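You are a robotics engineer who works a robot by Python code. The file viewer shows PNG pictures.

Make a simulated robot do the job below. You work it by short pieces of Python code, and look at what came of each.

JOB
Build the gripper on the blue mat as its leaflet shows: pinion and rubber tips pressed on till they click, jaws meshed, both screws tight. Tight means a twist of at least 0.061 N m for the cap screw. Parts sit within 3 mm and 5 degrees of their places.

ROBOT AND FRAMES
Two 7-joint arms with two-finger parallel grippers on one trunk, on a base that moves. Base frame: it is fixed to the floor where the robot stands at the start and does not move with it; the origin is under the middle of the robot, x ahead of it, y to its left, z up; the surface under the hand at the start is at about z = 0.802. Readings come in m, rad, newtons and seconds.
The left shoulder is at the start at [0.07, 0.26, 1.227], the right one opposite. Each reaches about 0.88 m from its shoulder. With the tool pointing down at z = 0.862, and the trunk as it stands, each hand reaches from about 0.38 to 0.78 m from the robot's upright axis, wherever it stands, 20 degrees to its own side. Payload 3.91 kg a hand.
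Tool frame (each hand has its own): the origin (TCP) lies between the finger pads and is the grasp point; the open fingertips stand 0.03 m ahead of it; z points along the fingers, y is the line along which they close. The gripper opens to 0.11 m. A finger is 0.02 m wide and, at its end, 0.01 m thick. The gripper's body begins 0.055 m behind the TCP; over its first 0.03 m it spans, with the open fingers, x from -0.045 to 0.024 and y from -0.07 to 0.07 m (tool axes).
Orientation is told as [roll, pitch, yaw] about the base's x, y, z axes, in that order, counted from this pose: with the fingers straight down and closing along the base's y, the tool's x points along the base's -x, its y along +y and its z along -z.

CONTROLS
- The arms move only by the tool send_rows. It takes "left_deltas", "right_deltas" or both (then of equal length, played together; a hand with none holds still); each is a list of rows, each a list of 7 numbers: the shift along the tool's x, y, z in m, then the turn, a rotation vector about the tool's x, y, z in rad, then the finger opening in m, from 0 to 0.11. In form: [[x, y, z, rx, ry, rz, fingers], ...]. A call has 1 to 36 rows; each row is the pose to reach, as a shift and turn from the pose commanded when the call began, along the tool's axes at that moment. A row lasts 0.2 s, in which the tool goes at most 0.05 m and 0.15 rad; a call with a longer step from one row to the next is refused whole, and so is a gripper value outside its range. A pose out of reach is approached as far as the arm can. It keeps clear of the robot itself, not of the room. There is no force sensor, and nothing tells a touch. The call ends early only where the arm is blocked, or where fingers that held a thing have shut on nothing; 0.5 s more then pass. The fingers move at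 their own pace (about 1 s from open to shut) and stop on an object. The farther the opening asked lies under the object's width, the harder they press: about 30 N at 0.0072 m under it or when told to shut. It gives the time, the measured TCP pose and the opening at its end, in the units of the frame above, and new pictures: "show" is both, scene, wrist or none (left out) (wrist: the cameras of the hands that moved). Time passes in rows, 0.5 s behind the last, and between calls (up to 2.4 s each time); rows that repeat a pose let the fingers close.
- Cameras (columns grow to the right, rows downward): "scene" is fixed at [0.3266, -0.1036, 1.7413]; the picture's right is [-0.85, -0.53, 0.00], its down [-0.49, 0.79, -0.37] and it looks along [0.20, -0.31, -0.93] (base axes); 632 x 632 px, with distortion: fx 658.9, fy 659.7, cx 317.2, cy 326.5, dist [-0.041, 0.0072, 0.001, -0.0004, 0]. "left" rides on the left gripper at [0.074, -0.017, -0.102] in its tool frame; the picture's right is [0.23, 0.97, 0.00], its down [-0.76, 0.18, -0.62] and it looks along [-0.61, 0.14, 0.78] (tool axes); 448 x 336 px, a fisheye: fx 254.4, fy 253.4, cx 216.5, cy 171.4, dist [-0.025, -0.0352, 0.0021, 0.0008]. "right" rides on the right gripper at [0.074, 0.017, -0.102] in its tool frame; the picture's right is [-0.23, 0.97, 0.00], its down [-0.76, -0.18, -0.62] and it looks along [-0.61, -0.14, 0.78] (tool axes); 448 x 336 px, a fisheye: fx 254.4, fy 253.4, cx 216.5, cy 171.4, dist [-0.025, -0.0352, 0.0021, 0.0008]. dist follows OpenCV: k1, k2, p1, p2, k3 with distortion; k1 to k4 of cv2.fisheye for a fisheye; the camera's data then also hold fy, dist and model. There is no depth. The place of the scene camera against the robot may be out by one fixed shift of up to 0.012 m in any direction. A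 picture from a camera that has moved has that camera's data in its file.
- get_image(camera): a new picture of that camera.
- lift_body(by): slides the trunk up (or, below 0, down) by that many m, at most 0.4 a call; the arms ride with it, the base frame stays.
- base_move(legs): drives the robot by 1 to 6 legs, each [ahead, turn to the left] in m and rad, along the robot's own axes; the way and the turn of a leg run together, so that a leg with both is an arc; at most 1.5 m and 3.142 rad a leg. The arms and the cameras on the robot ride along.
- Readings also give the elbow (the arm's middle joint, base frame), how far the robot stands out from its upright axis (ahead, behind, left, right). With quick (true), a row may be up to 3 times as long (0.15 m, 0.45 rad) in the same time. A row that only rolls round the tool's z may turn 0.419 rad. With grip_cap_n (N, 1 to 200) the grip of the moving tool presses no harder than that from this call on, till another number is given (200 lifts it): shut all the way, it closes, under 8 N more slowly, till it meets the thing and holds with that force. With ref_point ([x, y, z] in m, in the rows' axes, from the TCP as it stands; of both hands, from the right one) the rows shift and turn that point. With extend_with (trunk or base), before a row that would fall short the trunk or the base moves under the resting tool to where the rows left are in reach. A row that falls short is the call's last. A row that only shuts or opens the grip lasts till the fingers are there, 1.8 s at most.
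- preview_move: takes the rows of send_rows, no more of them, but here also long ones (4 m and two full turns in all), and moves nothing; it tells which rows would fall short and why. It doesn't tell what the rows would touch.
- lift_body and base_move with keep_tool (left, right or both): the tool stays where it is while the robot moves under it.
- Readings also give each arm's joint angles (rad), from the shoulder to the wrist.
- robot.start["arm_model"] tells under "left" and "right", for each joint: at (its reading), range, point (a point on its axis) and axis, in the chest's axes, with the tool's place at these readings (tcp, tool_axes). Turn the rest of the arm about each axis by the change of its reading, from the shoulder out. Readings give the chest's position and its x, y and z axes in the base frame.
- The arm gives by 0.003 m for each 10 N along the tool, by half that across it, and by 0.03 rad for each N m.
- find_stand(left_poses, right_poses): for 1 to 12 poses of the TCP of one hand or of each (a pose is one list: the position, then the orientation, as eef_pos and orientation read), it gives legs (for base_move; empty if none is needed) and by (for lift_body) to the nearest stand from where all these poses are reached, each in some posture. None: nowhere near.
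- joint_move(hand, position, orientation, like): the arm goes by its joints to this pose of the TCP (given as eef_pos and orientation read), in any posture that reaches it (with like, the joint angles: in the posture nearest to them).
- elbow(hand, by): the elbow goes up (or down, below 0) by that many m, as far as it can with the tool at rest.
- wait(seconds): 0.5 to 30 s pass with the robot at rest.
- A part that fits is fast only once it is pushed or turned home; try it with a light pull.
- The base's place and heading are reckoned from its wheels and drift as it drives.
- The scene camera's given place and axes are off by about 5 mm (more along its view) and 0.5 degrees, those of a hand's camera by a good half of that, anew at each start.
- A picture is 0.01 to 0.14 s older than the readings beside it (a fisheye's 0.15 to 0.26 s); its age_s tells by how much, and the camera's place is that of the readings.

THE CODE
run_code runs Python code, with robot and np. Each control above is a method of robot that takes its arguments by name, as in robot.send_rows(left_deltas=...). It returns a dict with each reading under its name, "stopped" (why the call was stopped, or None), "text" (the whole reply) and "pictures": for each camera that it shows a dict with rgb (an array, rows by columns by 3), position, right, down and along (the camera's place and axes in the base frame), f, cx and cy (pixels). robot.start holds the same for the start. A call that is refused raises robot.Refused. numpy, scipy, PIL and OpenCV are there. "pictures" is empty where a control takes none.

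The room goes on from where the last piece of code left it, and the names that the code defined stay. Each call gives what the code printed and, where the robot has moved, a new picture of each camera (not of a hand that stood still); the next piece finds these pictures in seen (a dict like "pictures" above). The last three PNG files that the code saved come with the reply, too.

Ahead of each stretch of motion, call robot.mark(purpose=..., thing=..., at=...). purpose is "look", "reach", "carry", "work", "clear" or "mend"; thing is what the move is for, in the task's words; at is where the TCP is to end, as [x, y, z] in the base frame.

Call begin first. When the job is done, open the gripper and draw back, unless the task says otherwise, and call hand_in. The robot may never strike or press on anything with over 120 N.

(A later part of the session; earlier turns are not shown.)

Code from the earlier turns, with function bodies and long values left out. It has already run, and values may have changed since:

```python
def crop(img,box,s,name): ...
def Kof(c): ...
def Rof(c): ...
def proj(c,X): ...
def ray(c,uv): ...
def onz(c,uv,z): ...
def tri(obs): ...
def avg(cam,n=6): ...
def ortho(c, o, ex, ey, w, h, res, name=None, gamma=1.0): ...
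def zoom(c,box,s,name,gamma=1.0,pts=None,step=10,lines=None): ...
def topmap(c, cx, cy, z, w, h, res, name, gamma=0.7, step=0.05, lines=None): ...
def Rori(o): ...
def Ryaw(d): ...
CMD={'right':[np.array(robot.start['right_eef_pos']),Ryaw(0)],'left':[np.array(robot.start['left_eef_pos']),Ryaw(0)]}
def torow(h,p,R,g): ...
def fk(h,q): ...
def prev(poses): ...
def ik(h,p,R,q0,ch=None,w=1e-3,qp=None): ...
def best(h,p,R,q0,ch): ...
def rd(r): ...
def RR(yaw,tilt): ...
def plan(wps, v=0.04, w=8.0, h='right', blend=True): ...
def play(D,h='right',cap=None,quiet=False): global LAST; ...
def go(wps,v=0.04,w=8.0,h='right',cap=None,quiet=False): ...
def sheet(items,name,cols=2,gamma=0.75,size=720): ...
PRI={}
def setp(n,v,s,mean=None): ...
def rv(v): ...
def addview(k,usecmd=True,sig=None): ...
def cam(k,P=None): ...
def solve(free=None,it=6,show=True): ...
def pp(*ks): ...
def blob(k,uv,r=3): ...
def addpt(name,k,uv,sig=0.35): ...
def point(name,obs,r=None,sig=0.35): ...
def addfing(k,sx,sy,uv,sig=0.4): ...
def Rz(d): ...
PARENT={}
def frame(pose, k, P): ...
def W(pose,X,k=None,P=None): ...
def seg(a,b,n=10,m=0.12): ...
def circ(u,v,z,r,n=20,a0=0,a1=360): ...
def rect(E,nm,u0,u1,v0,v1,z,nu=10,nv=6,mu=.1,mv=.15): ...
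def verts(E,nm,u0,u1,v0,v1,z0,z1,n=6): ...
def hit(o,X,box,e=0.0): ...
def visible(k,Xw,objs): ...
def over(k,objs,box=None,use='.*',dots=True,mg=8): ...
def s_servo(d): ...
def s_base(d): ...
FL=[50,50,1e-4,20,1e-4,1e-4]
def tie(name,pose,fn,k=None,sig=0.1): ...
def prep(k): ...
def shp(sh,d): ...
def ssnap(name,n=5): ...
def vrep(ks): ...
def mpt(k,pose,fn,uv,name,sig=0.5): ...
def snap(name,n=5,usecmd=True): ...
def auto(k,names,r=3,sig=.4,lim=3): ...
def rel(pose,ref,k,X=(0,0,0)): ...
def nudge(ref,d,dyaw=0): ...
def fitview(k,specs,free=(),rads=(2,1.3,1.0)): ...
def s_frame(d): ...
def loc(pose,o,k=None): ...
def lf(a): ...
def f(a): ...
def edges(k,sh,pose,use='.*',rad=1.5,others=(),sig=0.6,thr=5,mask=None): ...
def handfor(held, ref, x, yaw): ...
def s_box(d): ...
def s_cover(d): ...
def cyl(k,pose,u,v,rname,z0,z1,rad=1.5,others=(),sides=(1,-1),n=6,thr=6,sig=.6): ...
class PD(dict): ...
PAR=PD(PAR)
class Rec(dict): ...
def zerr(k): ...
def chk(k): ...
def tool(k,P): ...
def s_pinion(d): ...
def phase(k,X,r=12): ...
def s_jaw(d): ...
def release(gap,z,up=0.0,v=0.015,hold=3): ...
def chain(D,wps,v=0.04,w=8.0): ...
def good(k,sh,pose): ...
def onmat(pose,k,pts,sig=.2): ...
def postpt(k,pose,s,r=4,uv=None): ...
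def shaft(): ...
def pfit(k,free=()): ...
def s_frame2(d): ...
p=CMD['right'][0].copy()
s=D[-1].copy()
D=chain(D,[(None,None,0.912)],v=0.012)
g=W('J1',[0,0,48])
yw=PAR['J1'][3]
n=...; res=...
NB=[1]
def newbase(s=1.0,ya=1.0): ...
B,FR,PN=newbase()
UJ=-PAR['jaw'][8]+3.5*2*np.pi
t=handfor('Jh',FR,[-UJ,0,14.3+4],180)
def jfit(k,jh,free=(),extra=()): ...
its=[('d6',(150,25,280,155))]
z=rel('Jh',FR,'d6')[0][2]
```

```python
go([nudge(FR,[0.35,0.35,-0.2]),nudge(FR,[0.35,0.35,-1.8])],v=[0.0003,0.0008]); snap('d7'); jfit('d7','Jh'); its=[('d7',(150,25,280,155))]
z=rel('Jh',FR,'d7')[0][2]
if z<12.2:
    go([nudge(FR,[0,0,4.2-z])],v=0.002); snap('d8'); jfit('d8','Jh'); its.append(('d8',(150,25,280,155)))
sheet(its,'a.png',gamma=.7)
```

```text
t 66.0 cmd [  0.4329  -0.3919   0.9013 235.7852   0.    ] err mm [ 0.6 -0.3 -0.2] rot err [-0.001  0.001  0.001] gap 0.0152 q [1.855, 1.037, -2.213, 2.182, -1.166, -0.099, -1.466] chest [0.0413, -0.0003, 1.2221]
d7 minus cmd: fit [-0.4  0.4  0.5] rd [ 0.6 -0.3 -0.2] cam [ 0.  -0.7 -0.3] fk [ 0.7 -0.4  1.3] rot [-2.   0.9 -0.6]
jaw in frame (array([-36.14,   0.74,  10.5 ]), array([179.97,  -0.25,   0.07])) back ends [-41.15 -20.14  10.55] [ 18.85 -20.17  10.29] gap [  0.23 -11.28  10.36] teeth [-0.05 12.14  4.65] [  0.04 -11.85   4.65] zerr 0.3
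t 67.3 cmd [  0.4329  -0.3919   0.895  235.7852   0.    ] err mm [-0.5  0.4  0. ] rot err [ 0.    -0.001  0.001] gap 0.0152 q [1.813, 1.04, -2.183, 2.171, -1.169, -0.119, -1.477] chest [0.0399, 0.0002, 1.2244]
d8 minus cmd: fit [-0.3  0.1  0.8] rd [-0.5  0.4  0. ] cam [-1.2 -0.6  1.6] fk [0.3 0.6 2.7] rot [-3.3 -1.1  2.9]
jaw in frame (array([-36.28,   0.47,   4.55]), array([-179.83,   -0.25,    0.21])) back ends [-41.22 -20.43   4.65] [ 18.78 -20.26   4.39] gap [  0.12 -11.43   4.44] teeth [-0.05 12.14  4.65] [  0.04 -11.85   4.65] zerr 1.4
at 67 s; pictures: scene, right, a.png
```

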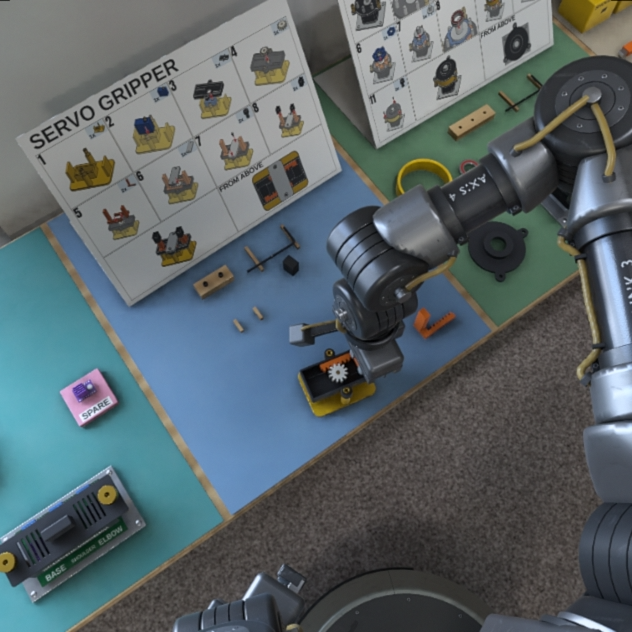

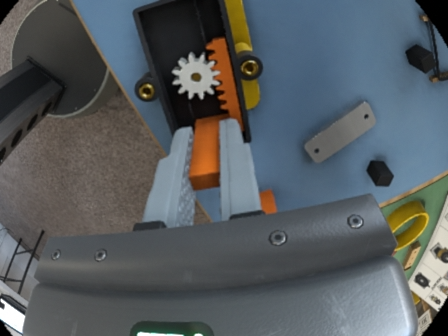

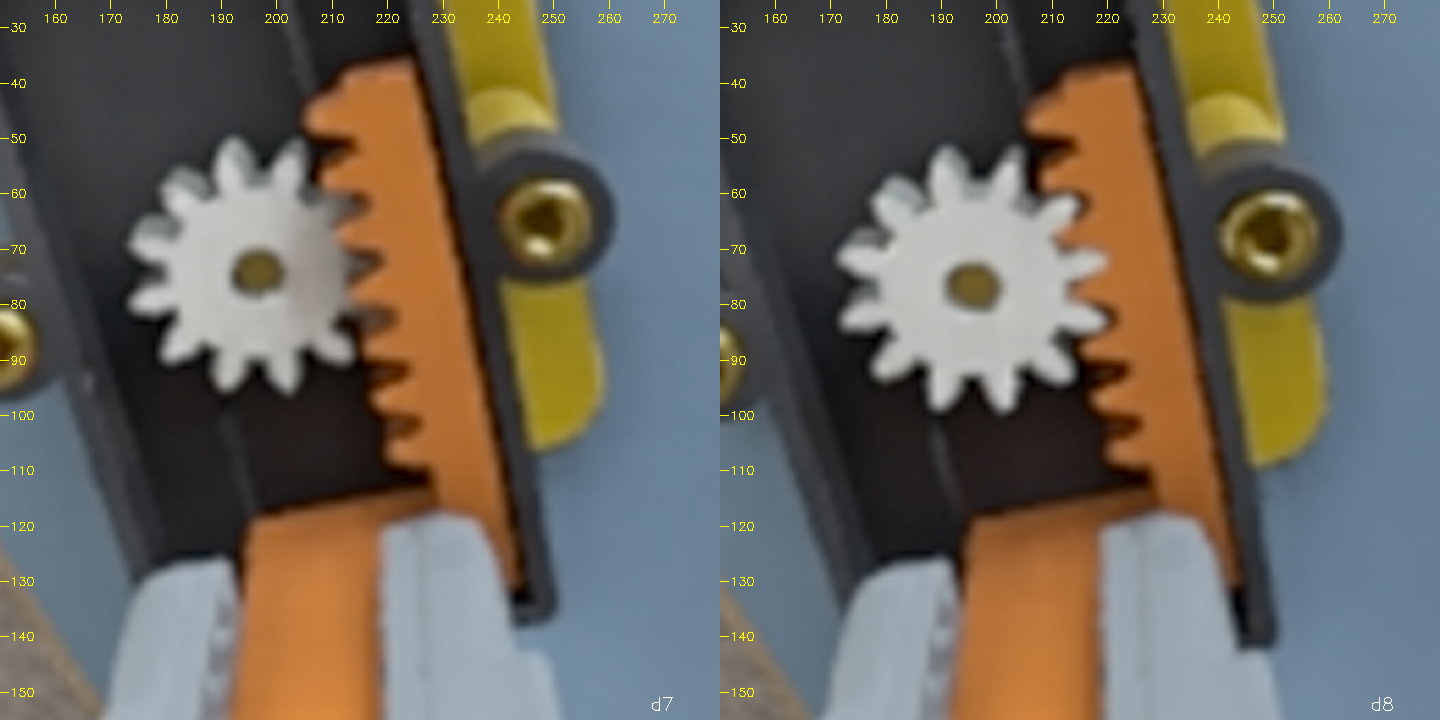

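```python
def pv(D,h='right'):
    idx=np.unique(np.linspace(0,len(D)-1,min(len(D),36)).round().astype(int))
    r=robot.preview_move(**{h+'_deltas':[torow(h,s[:3],RR(s[3],np.r_[s[5:7],0]),s[4]) for s in D[idx]]}); print(r['text']); return 'every row' in r['text']
p=CMD['right'][0].copy(); g=W('J2',[0,0,48]); yw=PAR['J2'][3]
D1=release(0.028,0.948,0.0005,v=0.014)
D=chain(D1,[(p[0]-0.008,p[1]-0.025,0.95,205,0.034),(g[0]+0.002,g[1]+0.005,0.915,yw+8,0.034),(g[0],g[1],0.897,yw,0.034)],v=[0.02,0.03,0.008],w=8.4)
assert pv(D)
robot.mark(purpose='clear',thing='jaw',at=[p[0],p[1],0.948]); play(D1); snap('e1'); PRI['v_e1'][1][:]=[1.5,1.5,4,6,6,8]
robot.mark(purpose='reach',thing='second jaw',at=g.tolist()); play(D[len(D1):]); snap('e2')
fitview('e2',[('jaw','J2','.*',dict(sig=.8))]); vrep(['e2']); n,res=good('e2','jaw','J2')
its=[('e1',(140,10,290,160)),over('e2',[('jaw','J2')])]
if n>70 and res<.45:
    go([(g[0],g[1],g[2]+0.006,yw,0.03),(g[0],g[1],g[2],yw,0.03)],v=[0.014,0.005]); snap('e3')
    fitview('e3',[('jaw','J2','.*',dict(sig=.8))]); vrep(['e3']); n,res=good('e3','jaw','J2'); its.append(over('e3',[('jaw','J2')]))
    if n>70 and res<.45:
        go([(None,None,None,None,0.0)],cap=25); snap('e4')
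        PARENT['Jh2']='hand'; setp('Jh2',[0,0,-48,0,0,0],[2,.7,1.5,2,.5,1]); its.append(over('e4',[('jaw','Jh2')]))
sheet(its,'a.png',gamma=.7)
```

```text
every row is in reach
t 69.4 cmd [  0.4329  -0.3919   0.948  235.7852   0.028 ] err mm [-1.5  0.5  0. ] rot err [-0.    -0.002 -0.   ] gap 0.0281 q [1.941, 1.065, -2.131, 2.238, -1.279, -0.005, -1.421] chest [0.0399, 0.0002, 1.2242]
t 74.2 cmd [ 0.392  -0.5076  0.897  68.0491  0.034 ] err mm [-0.6 -1.1 -0.5] rot err [ 0.001 -0.002 -0.001] gap 0.0328 q [1.85, 1.393, -2.145, 2.065, -1.283, -0.096, 1.03] chest [0.0407, 0.0006, 1.2236]
e2 minus cmd: fit [-0.4 -0.9 -0. ] rd [-0.6 -1.1 -0.5] cam [-0.4  0.7 -0.7] fk [0.2 0.8 0.4] rot [-3.2 -0.9 -1. ]
('e', 'e2', 'jaw', 'J2') 139 0.26
t 75.6 cmd [ 0.392  -0.5076  0.8496 68.0491  0.03  ] err mm [-0.3 -0.8  0.7] rot err [ 0.002  0.    -0.001] gap 0.0292 q [1.709, 1.353, -2.178, 1.998, -1.124, -0.161, 0.984] chest [0.0407, 0.0006, 1.2236]
e3 minus cmd: fit [-0.6 -1.4  0.9] rd [-0.3 -0.8  0.7] cam [-1.1 -1.3  0.2] fk [0.5 1.1 1. ] rot [ 0.9  3.2 -5.8]
('e', 'e3', 'jaw', 'J2') 121 0.24
t 76.7 cmd [ 0.392  -0.5076  0.8496 68.0491  0.    ] err mm [-0.  -1.1  0.7] rot err [ 0.002  0.    -0.001] gap 0.0153 q [1.709, 1.353, -2.176, 1.995, -1.124, -0.157, 0.981] chest [0.0407, 0.0007, 1.2236]
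at 77 s; pictures: scene, right, a.png
```

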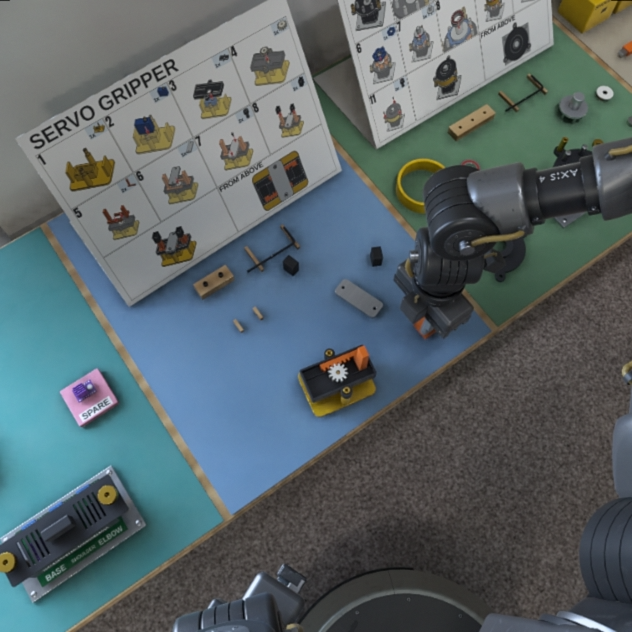

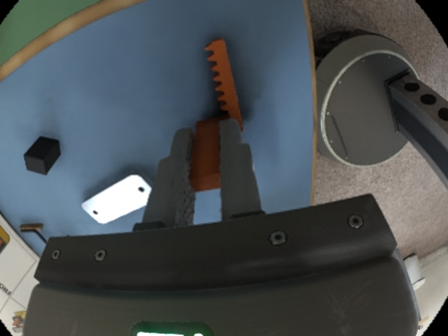

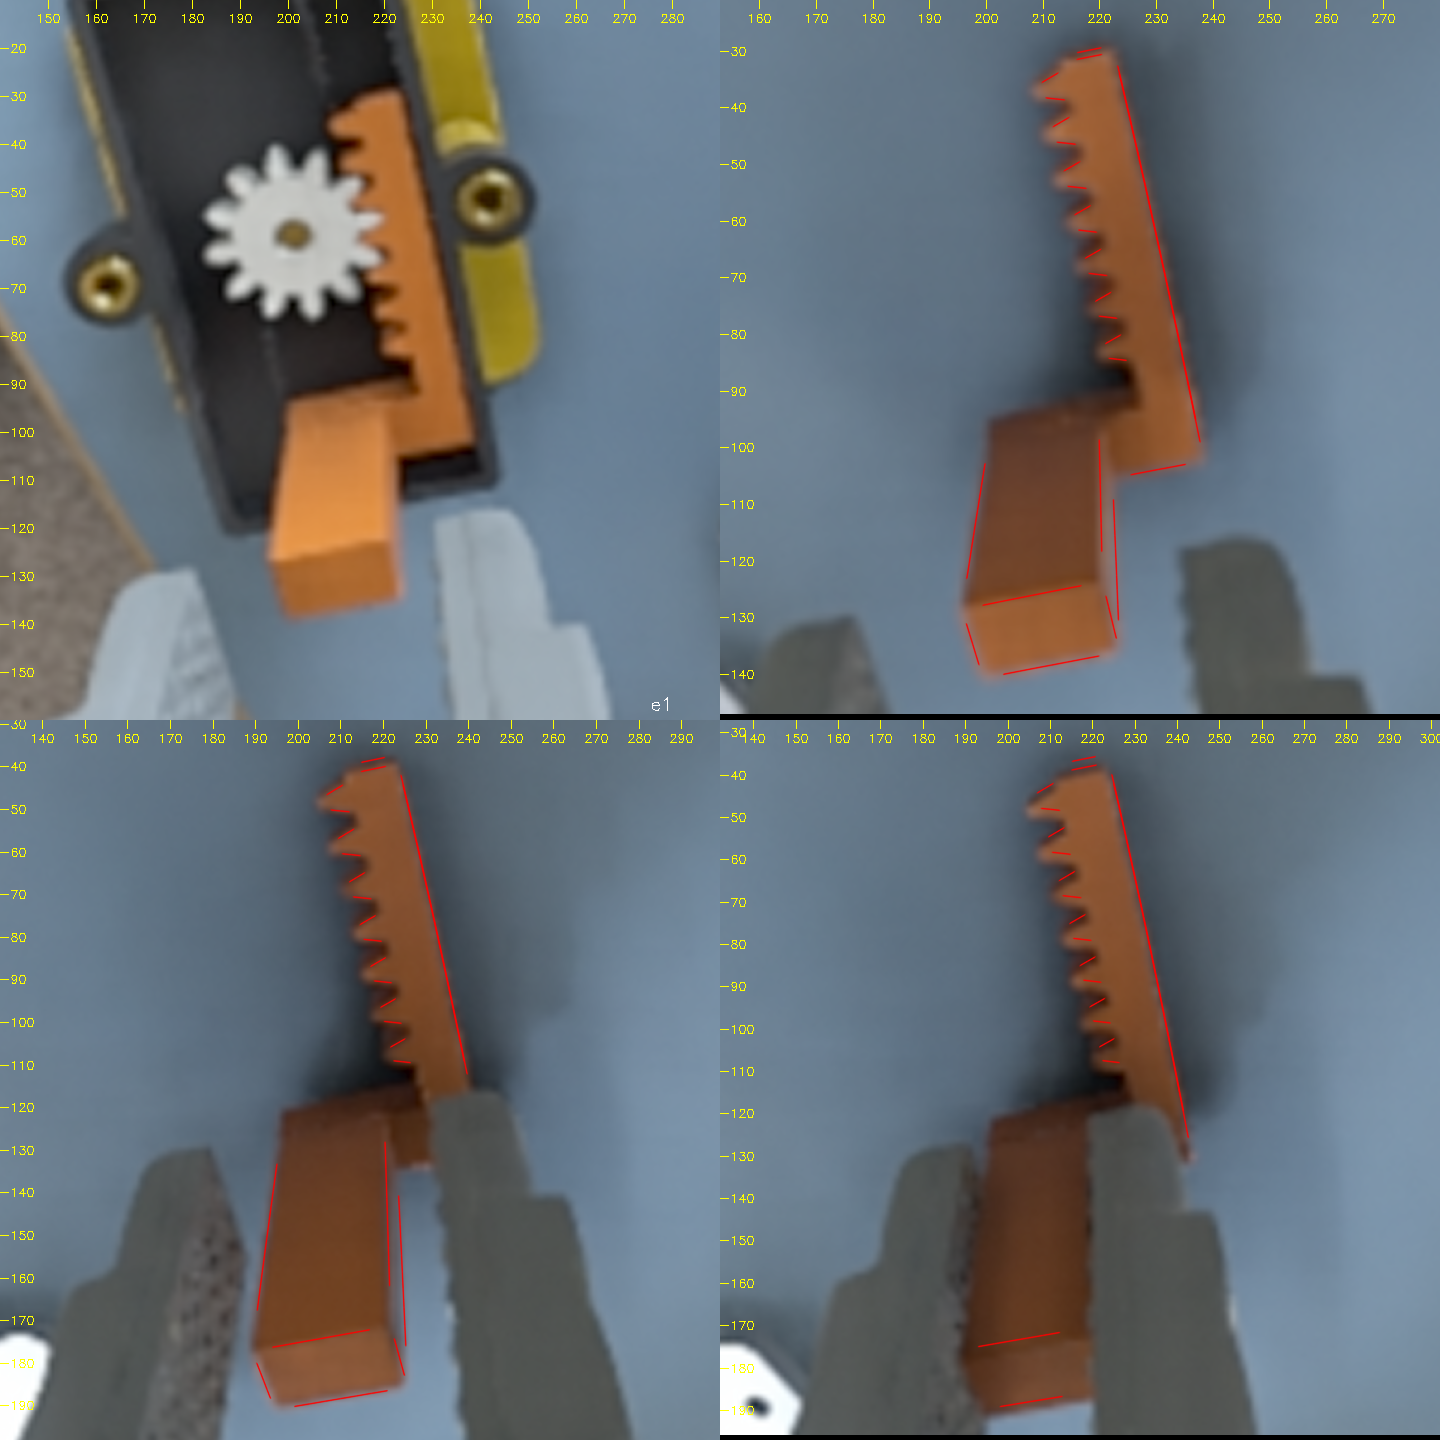

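```python
onmat('Jh2','e4',[[-50,18,0],[0,18,0],[0,-7,0]],.3)
for k in ('e2','e3','e4'): auto(k,['ch1','ch2'])
fitview('e4',[('jaw','Jh2','.*',dict(sig=.7))],['Jh2']); ssnap('S5')
B,FR,PN=newbase(.6,.5)
PARENT['JA']=FR; setp('JA',[-36.3,0.4,4.55,180,0,0],[.5,.5,.2,.7,.3,.3])
postpt('e1',B,-1,uv=blob('e1',(242,51.5),4)); postpt('e1',B,1,uv=blob('e1',(162.5,69.5),4)); solve(['v_e1'])
fitview('e1',[('base',B,'plt.*|post.'),('frame',FR,'(top|in|bot|ear).*'),('pinion',PN,'.*',dict(thr=12,sig=.8)),('jaw','JA','.*',dict(sig=.8)),('cover','C0','top.*',dict(sig=1.))],[B,FR,PN,'JA'],rads=(2.2,1.8,1.4,1.0)); vrep(['e1'])
solve(it=2); pp(B,FR,PN,'JA','Jh2')
t=handfor('Jh2',FR,[UJ,0,14.3+4],0); print(t)
robot.mark(purpose='carry',thing='second jaw',at=list(handfor('Jh2',FR,[UJ,0,4.5],0)[:3]))
D=plan([(g[0],g[1]+0.002,0.875),(g[0]+0.018,g[1]+0.045,0.955,yw-3),(g[0]+0.035,g[1]+0.08,0.97,yw-6),(t[0]-0.003,t[1]-0.005,0.968,t[3]),(t[0],t[1],0.955,t[3]),(t[0],t[1],0.92,t[3]),t],v=[0.025,0.035,0.035,0.035,0.015,0.015,0.005])
assert pv(D); play(D); snap('e5')
jfit('e5','Jh2',extra=[('jaw','JA','.*',dict(sig=.8))])
sheet([over('e5',[('frame',FR),('base',B),('pinion',PN),('jaw','Jh2'),('jaw','JA')]),('e5',(150,25,280,155))],'a.png',gamma=.7)
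```

```text
e2 ch1 [-0.5 -0.1]
e3 ch1 [-0.9 -0.2]
e4 ch1 [-0.8  1.1]
e4 ch2 [-0.7  1.5]
e1 post -1 [241.5  49.9] [241.9  51.1]
e1 post 1 [163.1  67.3] [162.9  69. ]
rms 0.18 n 4
e1 minus cmd: fit [-0.4  0.5 -3. ] rd [-1.5  0.5  0. ] cam [-0.5 -0.  -0. ] fk [-0.4  1.1  1.7] rot [ 0.7 -2.3  0.1]
rms 0.35 n 11928
B3 [ 453.66 -362.82    0.     55.71    0.      0.  ] +- [0.47 0.37 0.   0.25 0.   0.  ]
FR3 [-0.36  0.43 41.72 -0.4   0.    0.  ] +- [0.14 0.11 0.05 0.17 0.   0.  ]
PN3 [-0.32  0.48 46.38  0.21  0.    0.  ] +- [0.14 0.12 0.2  0.4  0.   0.  ]
JA [-36.18   0.35   4.57 180.17   0.04  -0.09] +- [0.17 0.16 0.19 0.25 0.2  0.22]
Jh2 [  1.13   0.04 -47.8    0.47  -0.17   0.13] +- [0.21 0.16 0.54 0.25 0.38 0.32]
(np.float64(0.47318171993282204), np.float64(-0.3339194087475707), np.float64(0.9092798628071116), np.float64(54.84133038783047))
every row is in reach
t 80.1 cmd [ 0.4732 -0.3339  0.9093 54.8413  0.    ] err mm [-0.1 -0.5  0.1] rot err [ 0.001 -0.003 -0.001] gap 0.0153 q [1.78, 0.857, -2.08, 2.11, -1.199, -0.061, 1.819] chest [0.04, -0.0005, 1.2215]
e5 minus cmd: fit [-0.5 -0.3 -0.9] rd [-0.1 -0.5  0.1] cam [-0.3 -0.1  1. ] fk [-0.  -0.   0.3] rot [-2.4 -2.3  3.3]
jaw in frame (array([35.81,  0.11, 17.42]), array([ 0.19,  0.17, -0.36])) back ends [40.74 21.03 17.27] [-19.26  20.83  17.45] gap [-0.6  11.99 17.45] teeth [-0.08 12.05  4.67] [  0.17 -11.94   4.67] zerr 0.5
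at 80 s; pictures: scene, right, a.png
```

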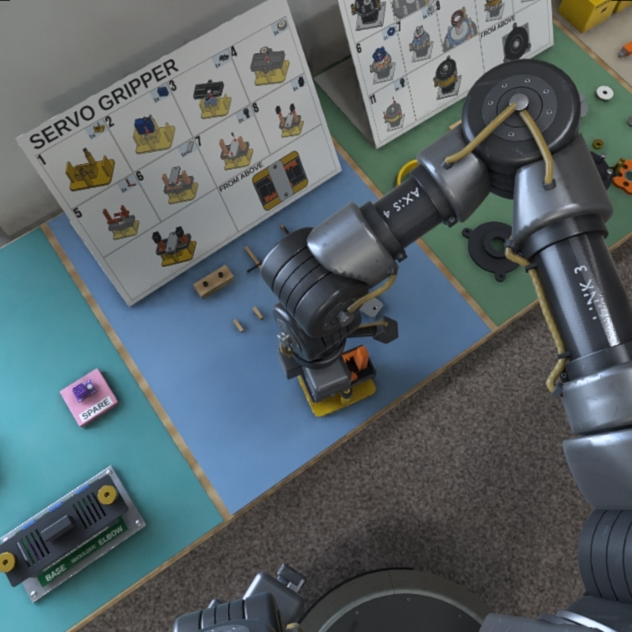

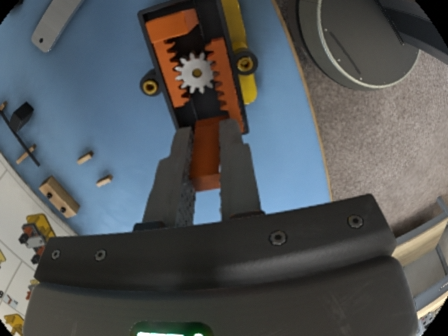

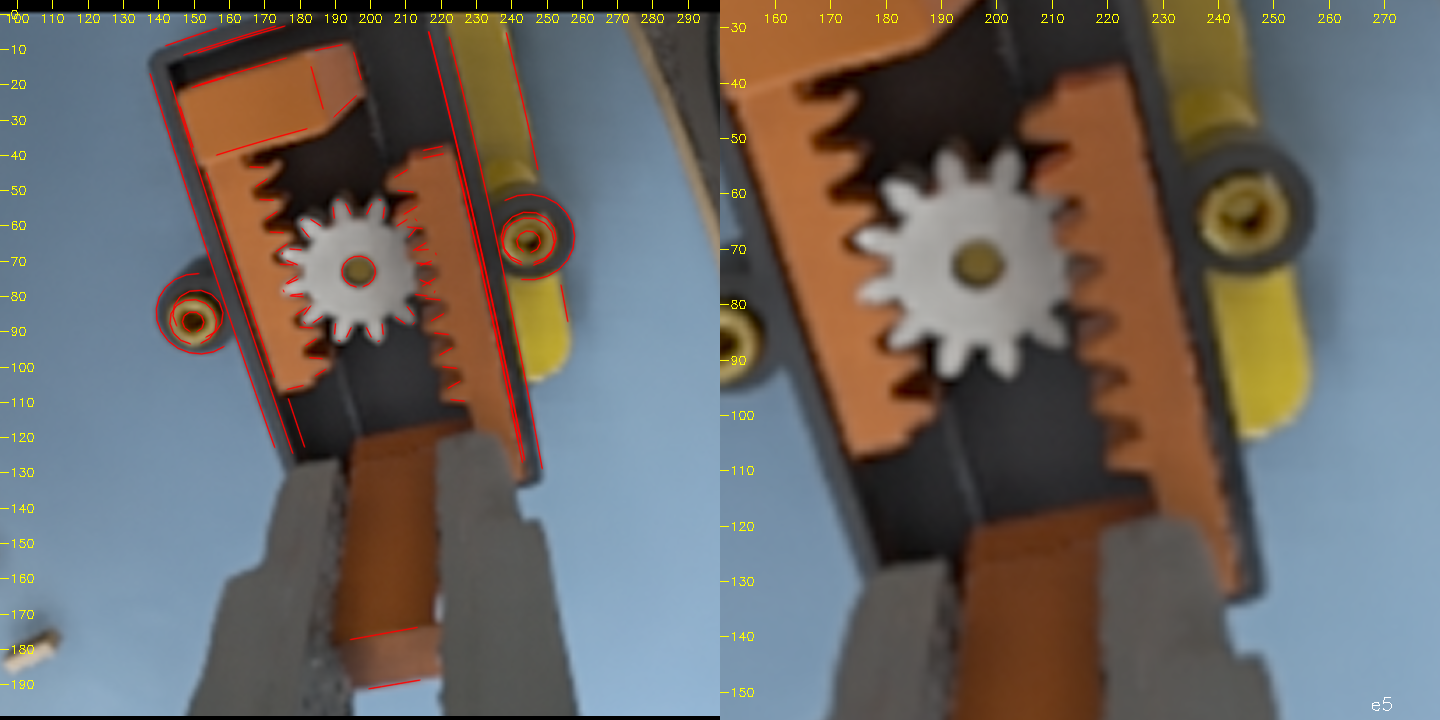

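```python
ex=[('jaw','JA','.*',dict(sig=.8))]
go([nudge(FR,[0.35,-0.22,-1.5]),nudge(FR,[0.35,-0.22,-6.3])],v=[0.0015,0.0016]); snap('e6'); jfit('e6','Jh2',extra=ex); its=[('e6',(150,25,280,155))]
z=rel('Jh2',FR,'e6')[0][2]
if z<12.4:
    go([nudge(FR,[0,0,4.2-z])],v=0.002); snap('e7'); jfit('e7','Jh2',extra=ex); its.append(('e7',(150,25,280,155)))
sheet(its,'a.png',gamma=.7)
```

```text
t 81.4 cmd [ 0.4736 -0.3338  0.903  54.8413  0.    ] err mm [ 0.8 -0.5 -0.2] rot err [-0.    -0.002  0.003] gap 0.0153 q [1.765, 0.853, -2.082, 2.098, -1.19, -0.072, 1.81] chest [0.0401, -0.0004, 1.2215]
e6 minus cmd: fit [-0.8  0.2  0.2] rd [ 0.8 -0.5 -0.2] cam [-0.3  0.2  0.8] fk [1.1 0.1 0.7] rot [-2.3 -2.   2.2]
jaw in frame (array([36.42,  0.41, 12.22]), array([ 0.13,  0.17, -0.34])) back ends [41.38 21.32 12.08] [-18.62  21.19  12.26] gap [ 0.03 12.33 12.25] teeth [-0.08 12.05  4.67] [  0.17 -11.94   4.67] zerr 0.4
t 82.6 cmd [ 0.4736 -0.3338  0.895  54.8413  0.    ] err mm [0.6 0.3 1.7] rot err [-0.    -0.002  0.003] gap 0.0153 q [1.745, 0.852, -2.084, 2.089, -1.182, -0.087, 1.805] chest [0.04, -0.0003, 1.2216]
e7 minus cmd: fit [-0.9 -0.2  0.4] rd [0.6 0.3 1.7] cam [-0.9  0.4  1.5] fk [ 0.2 -0.5  1.1] rot [-2.6 -1.9  2. ]
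jaw in frame (array([35.98,  0.22,  4.38]), array([ 0.11,  0.19, -0.35])) back ends [40.94 21.13  4.23] [-19.06  21.01   4.43] gap [-0.41 12.14  4.43] teeth [-0.08 12.05  4.67] [  0.17 -11.94   4.67] zerr 1.4
at 83 s; pictures: scene, right, a.png
```

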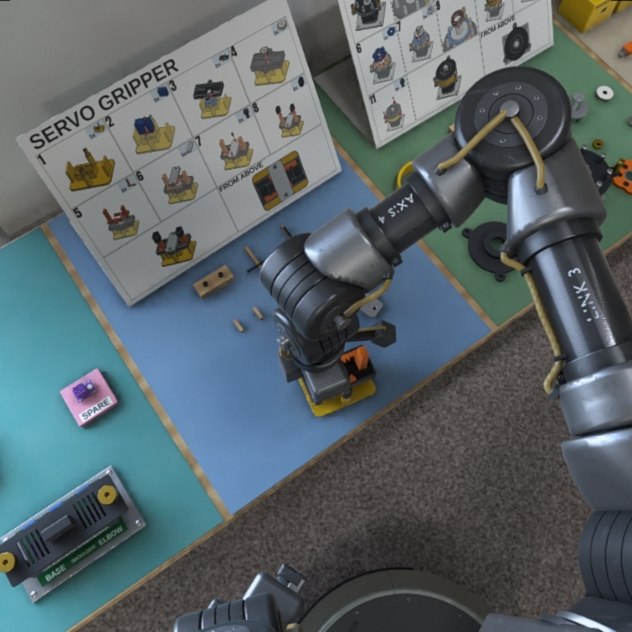

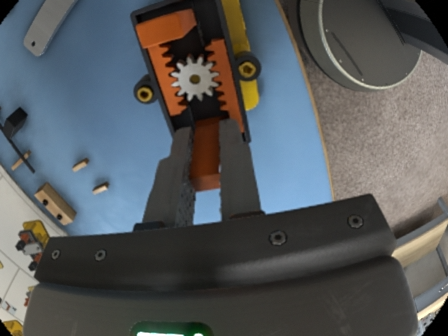

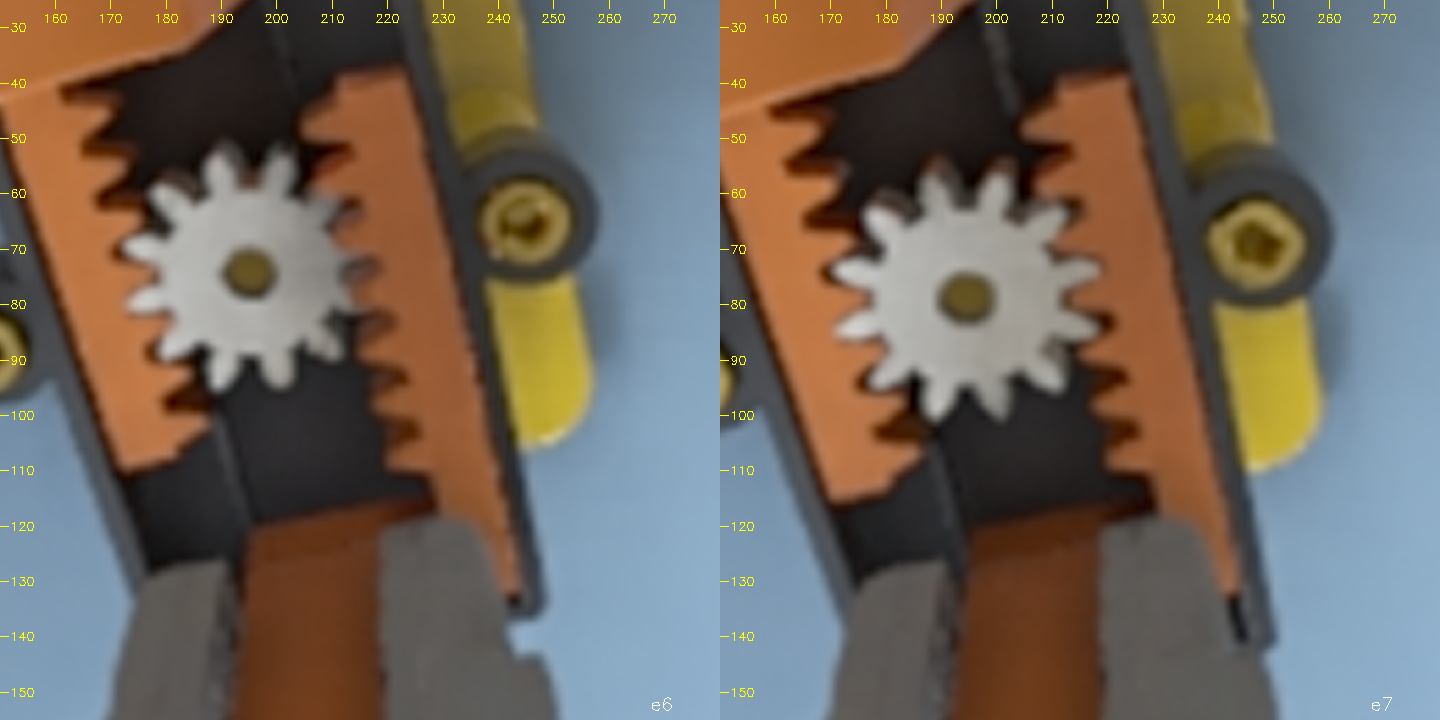

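```python
p=CMD['right'][0].copy(); g=W('C0',[0,0,31.8]); yw=PAR['C0'][3]; print(g,yw); pp('cover')
D1=release(0.028,0.948,0.0005,v=0.014)
D=chain(D1,[(p[0]+0.012,p[1]-0.03,0.953,62,0.05),(g[0]-0.002,g[1]+0.035,0.94,yw-3,0.092),(g[0],g[1],0.9,yw,0.092),(g[0],g[1],0.865,yw,0.092),(g[0],g[1],0.852,yw,0.092)],v=[0.025,0.035,0.03,0.02,0.007],w=8.4)
assert pv(D)
robot.mark(purpose='clear',thing='second jaw',at=[p[0],p[1],0.948]); play(D1); snap('f1'); PRI['v_f1'][1][:]=[1.5,1.5,4,6,6,8]
robot.mark(purpose='reach',thing='cover',at=g.tolist()); play(D[len(D1):]); snap('f2'); ssnap('S6')
auto('f2',['ch1','ch2'],r=4); fitview('f2',[('cover','C0','top.*|h.',dict(sig=.8))]); vrep(['f2']); good('f2','cover','C0')
sheet([('f1',(140,0,300,160)),over('f2',[('cover','C0')])],'a.png',gamma=.7)
```

```text
[ 0.4958 -0.4984  0.8333] 85.55774225604908
cover [30.17 76.36  6.51  2.2 ] +- [0.1  0.16 0.2  0.5 ]
every row is in reach
t 84.7 cmd [ 0.4736 -0.3338  0.948  54.8413  0.028 ] err mm [-0.4 -0.2  0.6] rot err [ 0.002 -0.001  0.002] gap 0.0283 q [1.859, 0.874, -2.035, 2.15, -1.269, 0.021, 1.85] chest [0.0399, -0.0003, 1.2215]
t 87.2 cmd [ 0.4958 -0.4984  0.852  85.5577  0.092 ] err mm [-0.1 -1.3 -0.4] rot err [ 0.     0.    -0.002] gap 0.0916 q [1.681, 1.101, -2.142, 1.689, -1.096, -0.005, 0.653] chest [0.0402, -0.0005, 1.2215]
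f2 ch1 [ 0.1 -0. ]
f2 ch2 [0.  0.1]
f2 minus cmd: fit [-0.9 -1.2 -0. ] rd [-0.1 -1.3 -0.4] cam [-2.4 -1.7  0.3] fk [-0.7 -1.3  0.5] rot [-0.1 -0.1 -0.6]
('e', 'f2', 'cover', 'C0') 62 0.26
at 87 s; pictures: scene, right, a.png
```

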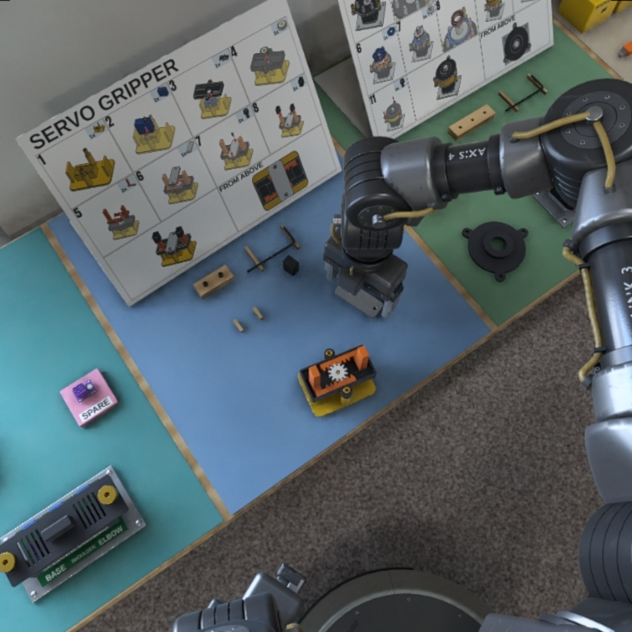

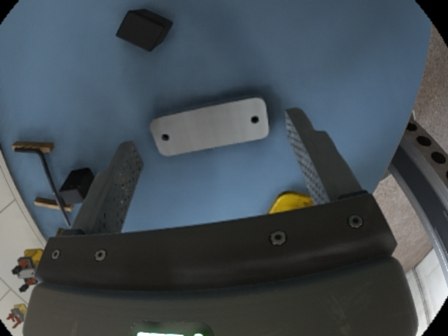

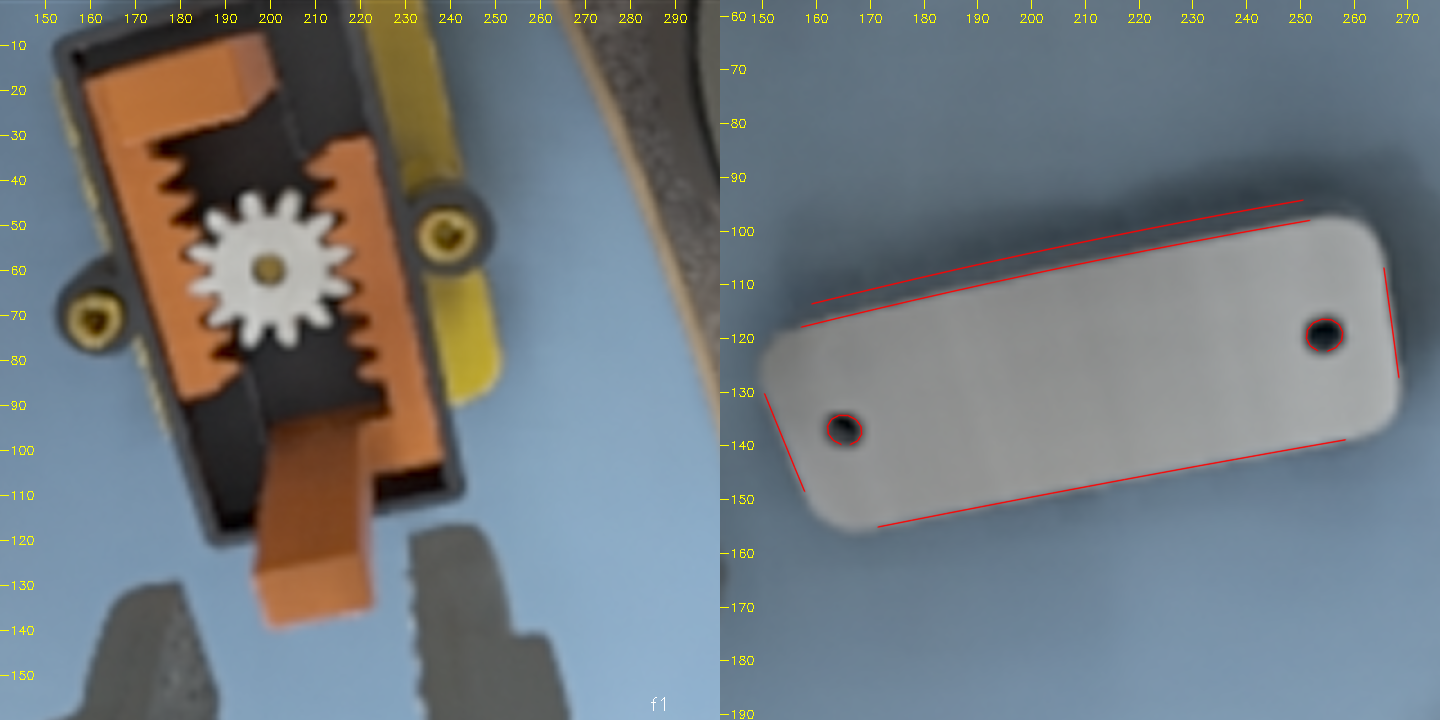

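```python
go([(g[0]+0.0005,g[1]+0.0007,g[2]+0.005,yw,0.086),(g[0]+0.0005,g[1]+0.0007,g[2],yw,0.086)],v=[0.007,0.003]); snap('f3')
auto('f3',['ch1','ch2'],r=4); fitview('f3',[('cover','C0','top.*|h.',dict(sig=.8))]); vrep(['f3']); n,res=good('f3','cover','C0')
assert n>40 and res<.45
go([(None,None,None,None,0.0)],cap=20); snap('f4')
PARENT['Ch']='hand'; setp('Ch',[0,0,-31.8,0,0,0],[2,.7,1.5,2,.5,1]); onmat('Ch','f4',[[-15,30,0],[15,30,0],[0,-30,0]],.2)
fitview('f4',[('cover','Ch','top.*|h.',dict(sig=.7))],['Ch']); pp('Ch')
def initbox(name,k,uvs,z):
    X=onz(cam(k),uvs,z); m=X.mean(0)*1e3; a=(X[1]+X[2]-X[0]-X[3])/2; b=(X[3]+X[2]-X[0]-X[1])/2
    print(name,m,np.linalg.norm(a)*1e3,np.linalg.norm(b)*1e3,np.degrees(np.arctan2(a[1],a[0])),np.degrees(np.arctan2(b[1],b[0])))
    return m,a,b
m,a,b=initbox('T1','S0',[(282.3,260.8),(288,254.5),(298.3,262),(292.3,268)],0.822); setp('T1',[m[0],m[1],0,np.degrees(np.arctan2(b[1],b[0]))-90,0,0],FL)
m,a,b=initbox('T2','S0',[(371,246.5),(380,246),(382.3,256.5),(373,257.2)],0.822); setp('T2',[m[0],m[1],0,np.degrees(np.arctan2(b[1],b[0]))-90,0,0],FL)
setp('tip',[15,21,20],2)
sheet([over('f4',[('cover','Ch')]),over('f2',[('tip','T2')]),over('b2',[('tip','T2')]),over('e4',[('tip','T2')]),over('b6',[('tip','T1')]),over('a8',[('tip','T1')])],'a.png',cols=3,gamma=.5,size=500)
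```

```text
t 88.6 cmd [ 0.4963 -0.4977  0.8333 85.5577  0.086 ] err mm [-0.9  0.7 -0.1] rot err [ 0.002 -0.    -0.002] gap 0.0864 q [1.63, 1.084, -2.142, 1.662, -1.051, -0.017, 0.646] chest [0.04, -0.0005, 1.2215]
f3 ch1 [1.5 0.6]
f3 ch2 [1.8 0.6]
f3 minus cmd: fit [-0.3 -0.2 -0.2] rd [-0.9  0.7 -0.1] cam [-2.   0.2  0.1] fk [-0.7 -0.1  0.4] rot [ 0.6 -2.1 -1.4]
('e', 'f3', 'cover', 'C0') 58 0.28
t 89.5 cmd [ 0.4963 -0.4977  0.8333 85.5577  0.    ] err mm [ 0.6 -0.6 -1.5] rot err [ 0.002  0.002 -0.002] gap 0.0759 q [1.628, 1.082, -2.142, 1.656, -1.051, -0.014, 0.642] chest [0.04, -0.0004, 1.2215]
Ch [  0.2   -0.42 -31.28   0.14  -0.02   0.01] +- [0.26 0.18 0.41 0.26 0.25 0.4 ]
T1 [ 615.8837 -489.3763  822.    ] 14.159191062234807 20.76002592115034 -97.876545608726 173.23479359717342
T2 [ 509.0015 -576.7356  822.    ] 14.634632115882981 19.183935997784655 -143.72244858312447 130.1919979310747
at 90 s; pictures: scene, right, a.png
```

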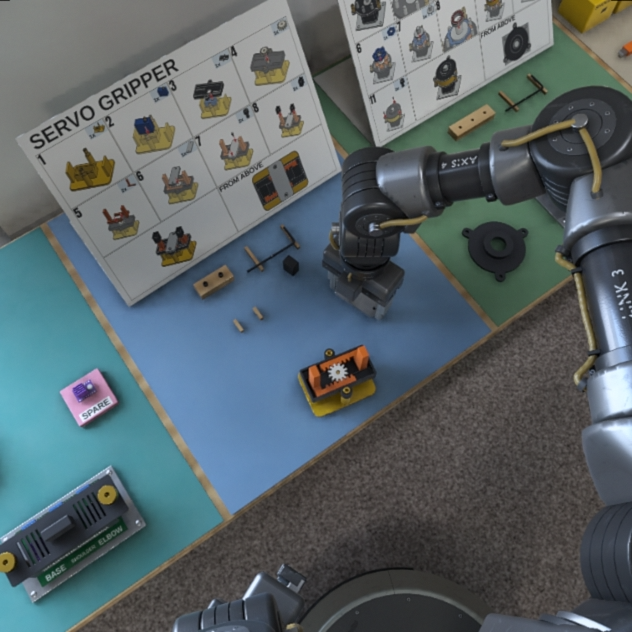

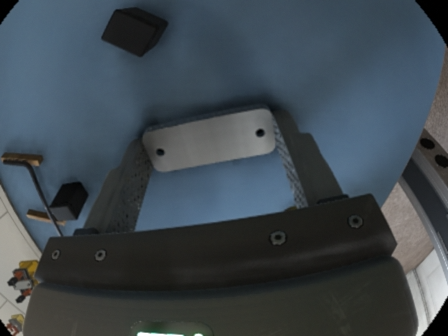

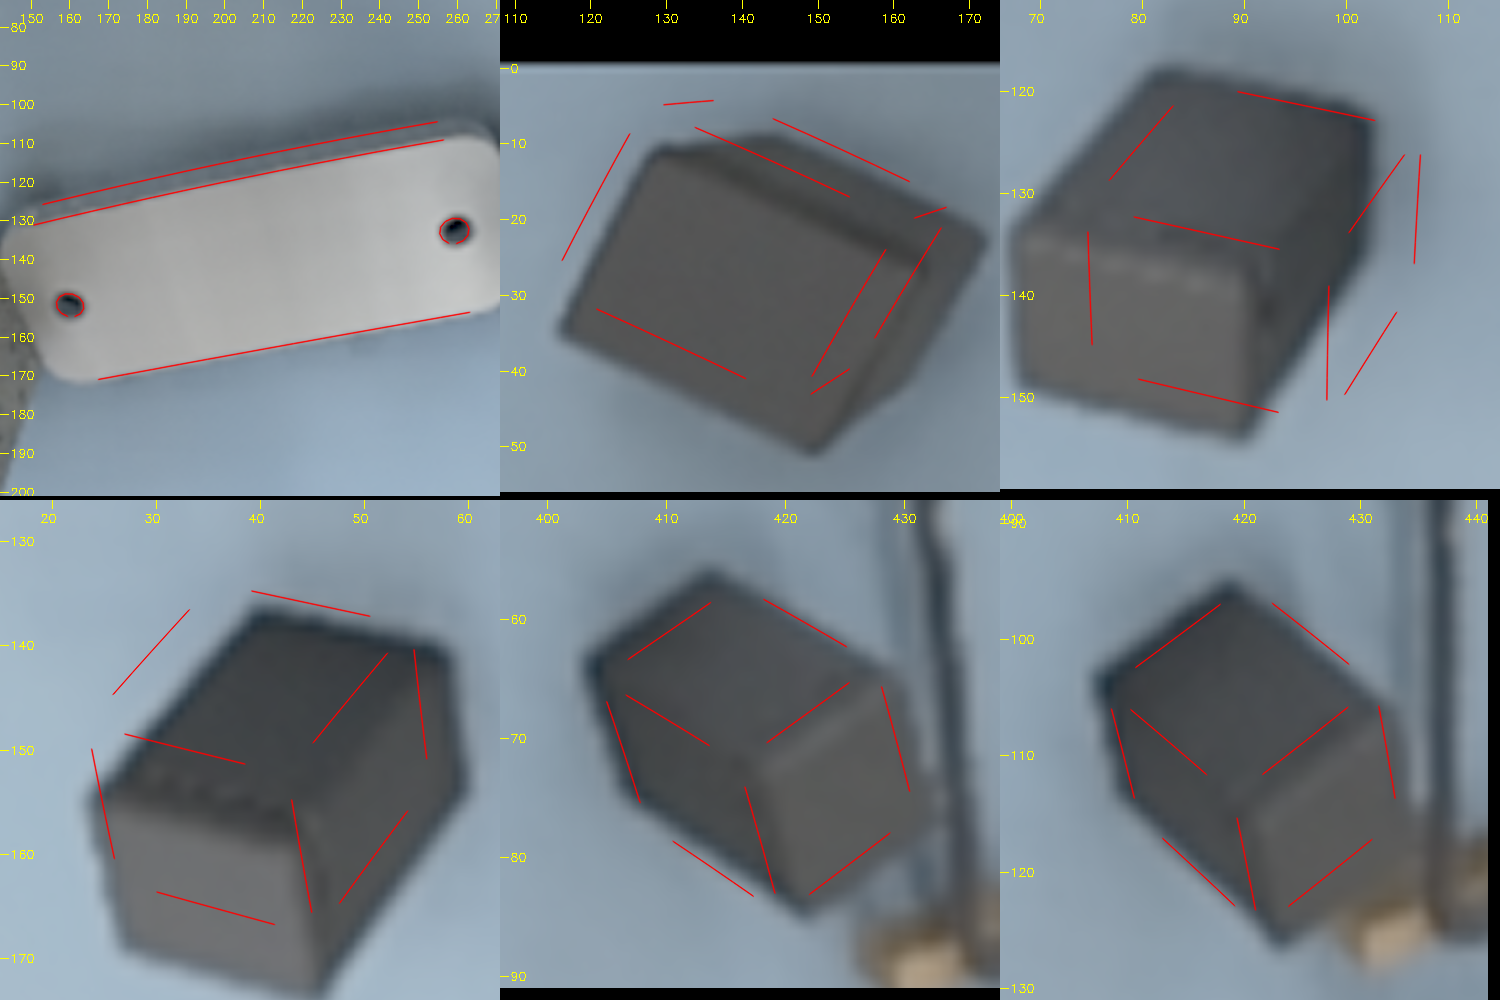

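```python
for rad in (5,4,3,2,1.3):
    for k in ('S0','f2','b2','b4','e4','b6'): edges(k,'tip','T2','.*',min(rad,2) if k=='S0' else rad,sig=1.0+rad/2,thr=10)
    for k in ('S0','a8','b6','d5','a2','e5'): edges(k,'tip','T1','.*',min(rad,2.5),sig=1.0+rad/2,thr=10)
    solve(['T1','T2','tip'],show=False)
for k in ('S0','f2','f3','f4','b2','b4','e3','e4','b6','d5','d8'): edges(k,'tip','T2','.*',1.3,sig=1.0,thr=6)
for k in ('S0','a8','b6','d5','d8','a2','e5'): edges(k,'tip','T1','.*',1.3,sig=1.0,thr=6)
B,FR,PN=newbase(.6,.5)
PARENT['JA2']=FR; setp('JA2',PAR['JA'],[.4,.4,.2,.5,.3,.3]); PARENT['JB2']=FR; setp('JB2',[36.0,0.2,4.55,0,0,0],[.5,.5,.2,.7,.3,.3])
postpt('f1',B,1,uv=blob('f1',(239.3,52),4)); postpt('f1',B,-1,uv=blob('f1',(161,71.3),4)); solve(['v_f1'])
def asm(ja,jb): return [('base',B,'plt.*|post.'),('frame',FR,'(top|in|bot|ear).*'),('jaw',ja,'.*',dict(sig=.8)),('jaw',jb,'.*',dict(sig=.8))]
fitview('f1',asm('JA2','JB2')+[('pinion',PN,'.*',dict(thr=12,sig=.8)),('cover','C0','top.*',dict(sig=1.)),('tip','T1','.*',dict(sig=1.))],[B,FR,PN,'JA2','JB2'],rads=(2.2,1.8,1.4,1.0)); vrep(['f1'])
fitview('S6',[('base',B,'plt.*|post.',dict(sig=.8)),('frame',FR,'(top|ear).*',dict(sig=1.2,thr=12)),('jaw','JA2','top.*',dict(sig=.8)),('jaw','JB2','top.*',dict(sig=.8))],[B],rads=(1.2,1.0))
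solve(it=2); pp(B,FR,PN,'JA2','JB2','Ch','cover','tip','T1','T2','base','frame')
t=handfor('Ch',B,[0,0,58.2+3.5],0); print(t)
robot.mark(purpose='carry',thing='cover',at=list(handfor('Ch',B,[0,0,56],0)[:3]))
D=plan([(g[0],g[1]+0.002,0.86),(g[0]-0.006,g[1]+0.025,0.93,yw-8),(g[0]-0.015,g[1]+0.055,0.952,yw-15),(t[0]+0.002,t[1]-0.006,0.95,t[3]),(t[0],t[1],0.938,t[3]),(t[0],t[1],0.905,t[3]),t],v=[0.025,0.035,0.035,0.035,0.015,0.014,0.005])
assert pv(D); play(D); snap('f5')
def cfit(k):
    fitview(k,[('base',B,'plt.*'),('frame',FR,'(top|in|bot).*'),('jaw','JA2','.*',dict(sig=.8)),('jaw','JB2','.*',dict(sig=.8)),('cover','Ch','top.*|h.',dict(sig=.7)),('tip','T1','.*',dict(sig=1.))],rads=(2,1.4,1.0)); vrep([k])
    print('cover in base',rel('Ch',B,k),rel('Ch',B,k,[0,30,0])[0],rel('Ch',B,k,[0,-30,0])[0],'zerr',round(zerr(k),1))
cfit('f5')
sheet([over('f5',[('frame',FR),('base',B),('cover','Ch'),('jaw','JA2'),('jaw','JB2')]),('f5',(130,40,290,200))],'a.png',gamma=.7)
```

```text
f1 post 1 [239.1  51.5] [239.6  52.8]
f1 post -1 [161.8  70.1] [161.   71.3]
rms 0.2 n 4
f1 minus cmd: fit [-1.  -0.5 -2.6] rd [-0.4 -0.2  0.6] cam [-1.6 -1.2  0.7] fk [-0.6 -0.6  0.2] rot [-1.5 -4.   1.7]
rms 0.35 n 14807
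B4 [ 453.71 -362.86    0.     55.67    0.      0.  ] +- [0.2  0.2  0.   0.17 0.   0.  ]
FR4 [-0.33  0.45 41.72 -0.41  0.    0.  ] +- [0.13 0.1  0.05 0.16 0.   0.  ]
PN4 [-0.24  0.39 46.39  0.31  0.    0.  ] +- [0.13 0.12 0.2  0.39 0.   0.  ]
JA2 [-36.21   0.27   4.61 180.17   0.08  -0.05] +- [0.13 0.15 0.19 0.25 0.18 0.18]
JB2 [36.51  0.15  4.57  0.09 -0.06 -0.2 ] +- [0.17 0.15 0.19 0.25 0.19 0.21]
Ch [ -0.16  -0.22 -30.96   0.13   0.01   0.17] +- [0.26 0.17 0.54 0.26 0.24 0.4 ]
cover [30.13 76.26  6.7   2.61] +- [0.08 0.13 0.15 0.07]
tip [15.09 21.18 26.81] +- [0.12 0.12 0.16]
T1 [ 614.03 -486.04    0.     81.9     0.      0.  ] +- [0.27 0.27 0.   0.97 0.   0.  ]
T2 [ 507.13 -572.62    0.     40.67    0.      0.  ] +- [0.26 0.22 0.   0.66 0.   0.  ]
base [100.6   76.43   4.07   9.87  41.12  21.29   2.67  25.1   43.56   4.64  16.    41.77  30.16  58.09   4.37] +- [0.13 0.09 0.18 0.08 0.16 0.14 0.08 0.24 0.06 0.06 0.07 0.17 0.04 0.13 0.02]
frame [100.18  49.1   14.14   2.84   3.05  14.1    7.94   4.72   4.43   6.94] +- [0.1  0.06 0.09 0.04 0.02 0.1  0.03 0.04 0.19 0.07]
(np.float64(0.45362035912113563), np.float64(-0.3626005154470658), np.float64(0.8941258807039312), np.float64(55.53658623061892))
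every row is in reach
t 92.4 cmd [ 0.4536 -0.3626  0.8941 55.5366  0.    ] err mm [-0.2  0.4 -0.6] rot err [-0.002  0.001  0.003] gap 0.0759 q [1.737, 0.955, -2.075, 2.131, -1.206, -0.11, 1.731] chest [0.0401, -0.0007, 1.2217]
f5 minus cmd: fit [-0.7  0.  -0.7] rd [-0.2  0.4 -0.6] cam [-1.3  0.6 -0.7] fk [ 0.6 -0.4  0.1] rot [ 1.4 -1.   3.4]
cover in base (array([-0.36,  0.61, 60.98]), array([0.2 , 0.07, 0.01])) [-0.47 30.61 60.99] [ -0.26 -29.39  60.98] zerr -0.4
at 92 s; pictures: scene, right, a.png
```

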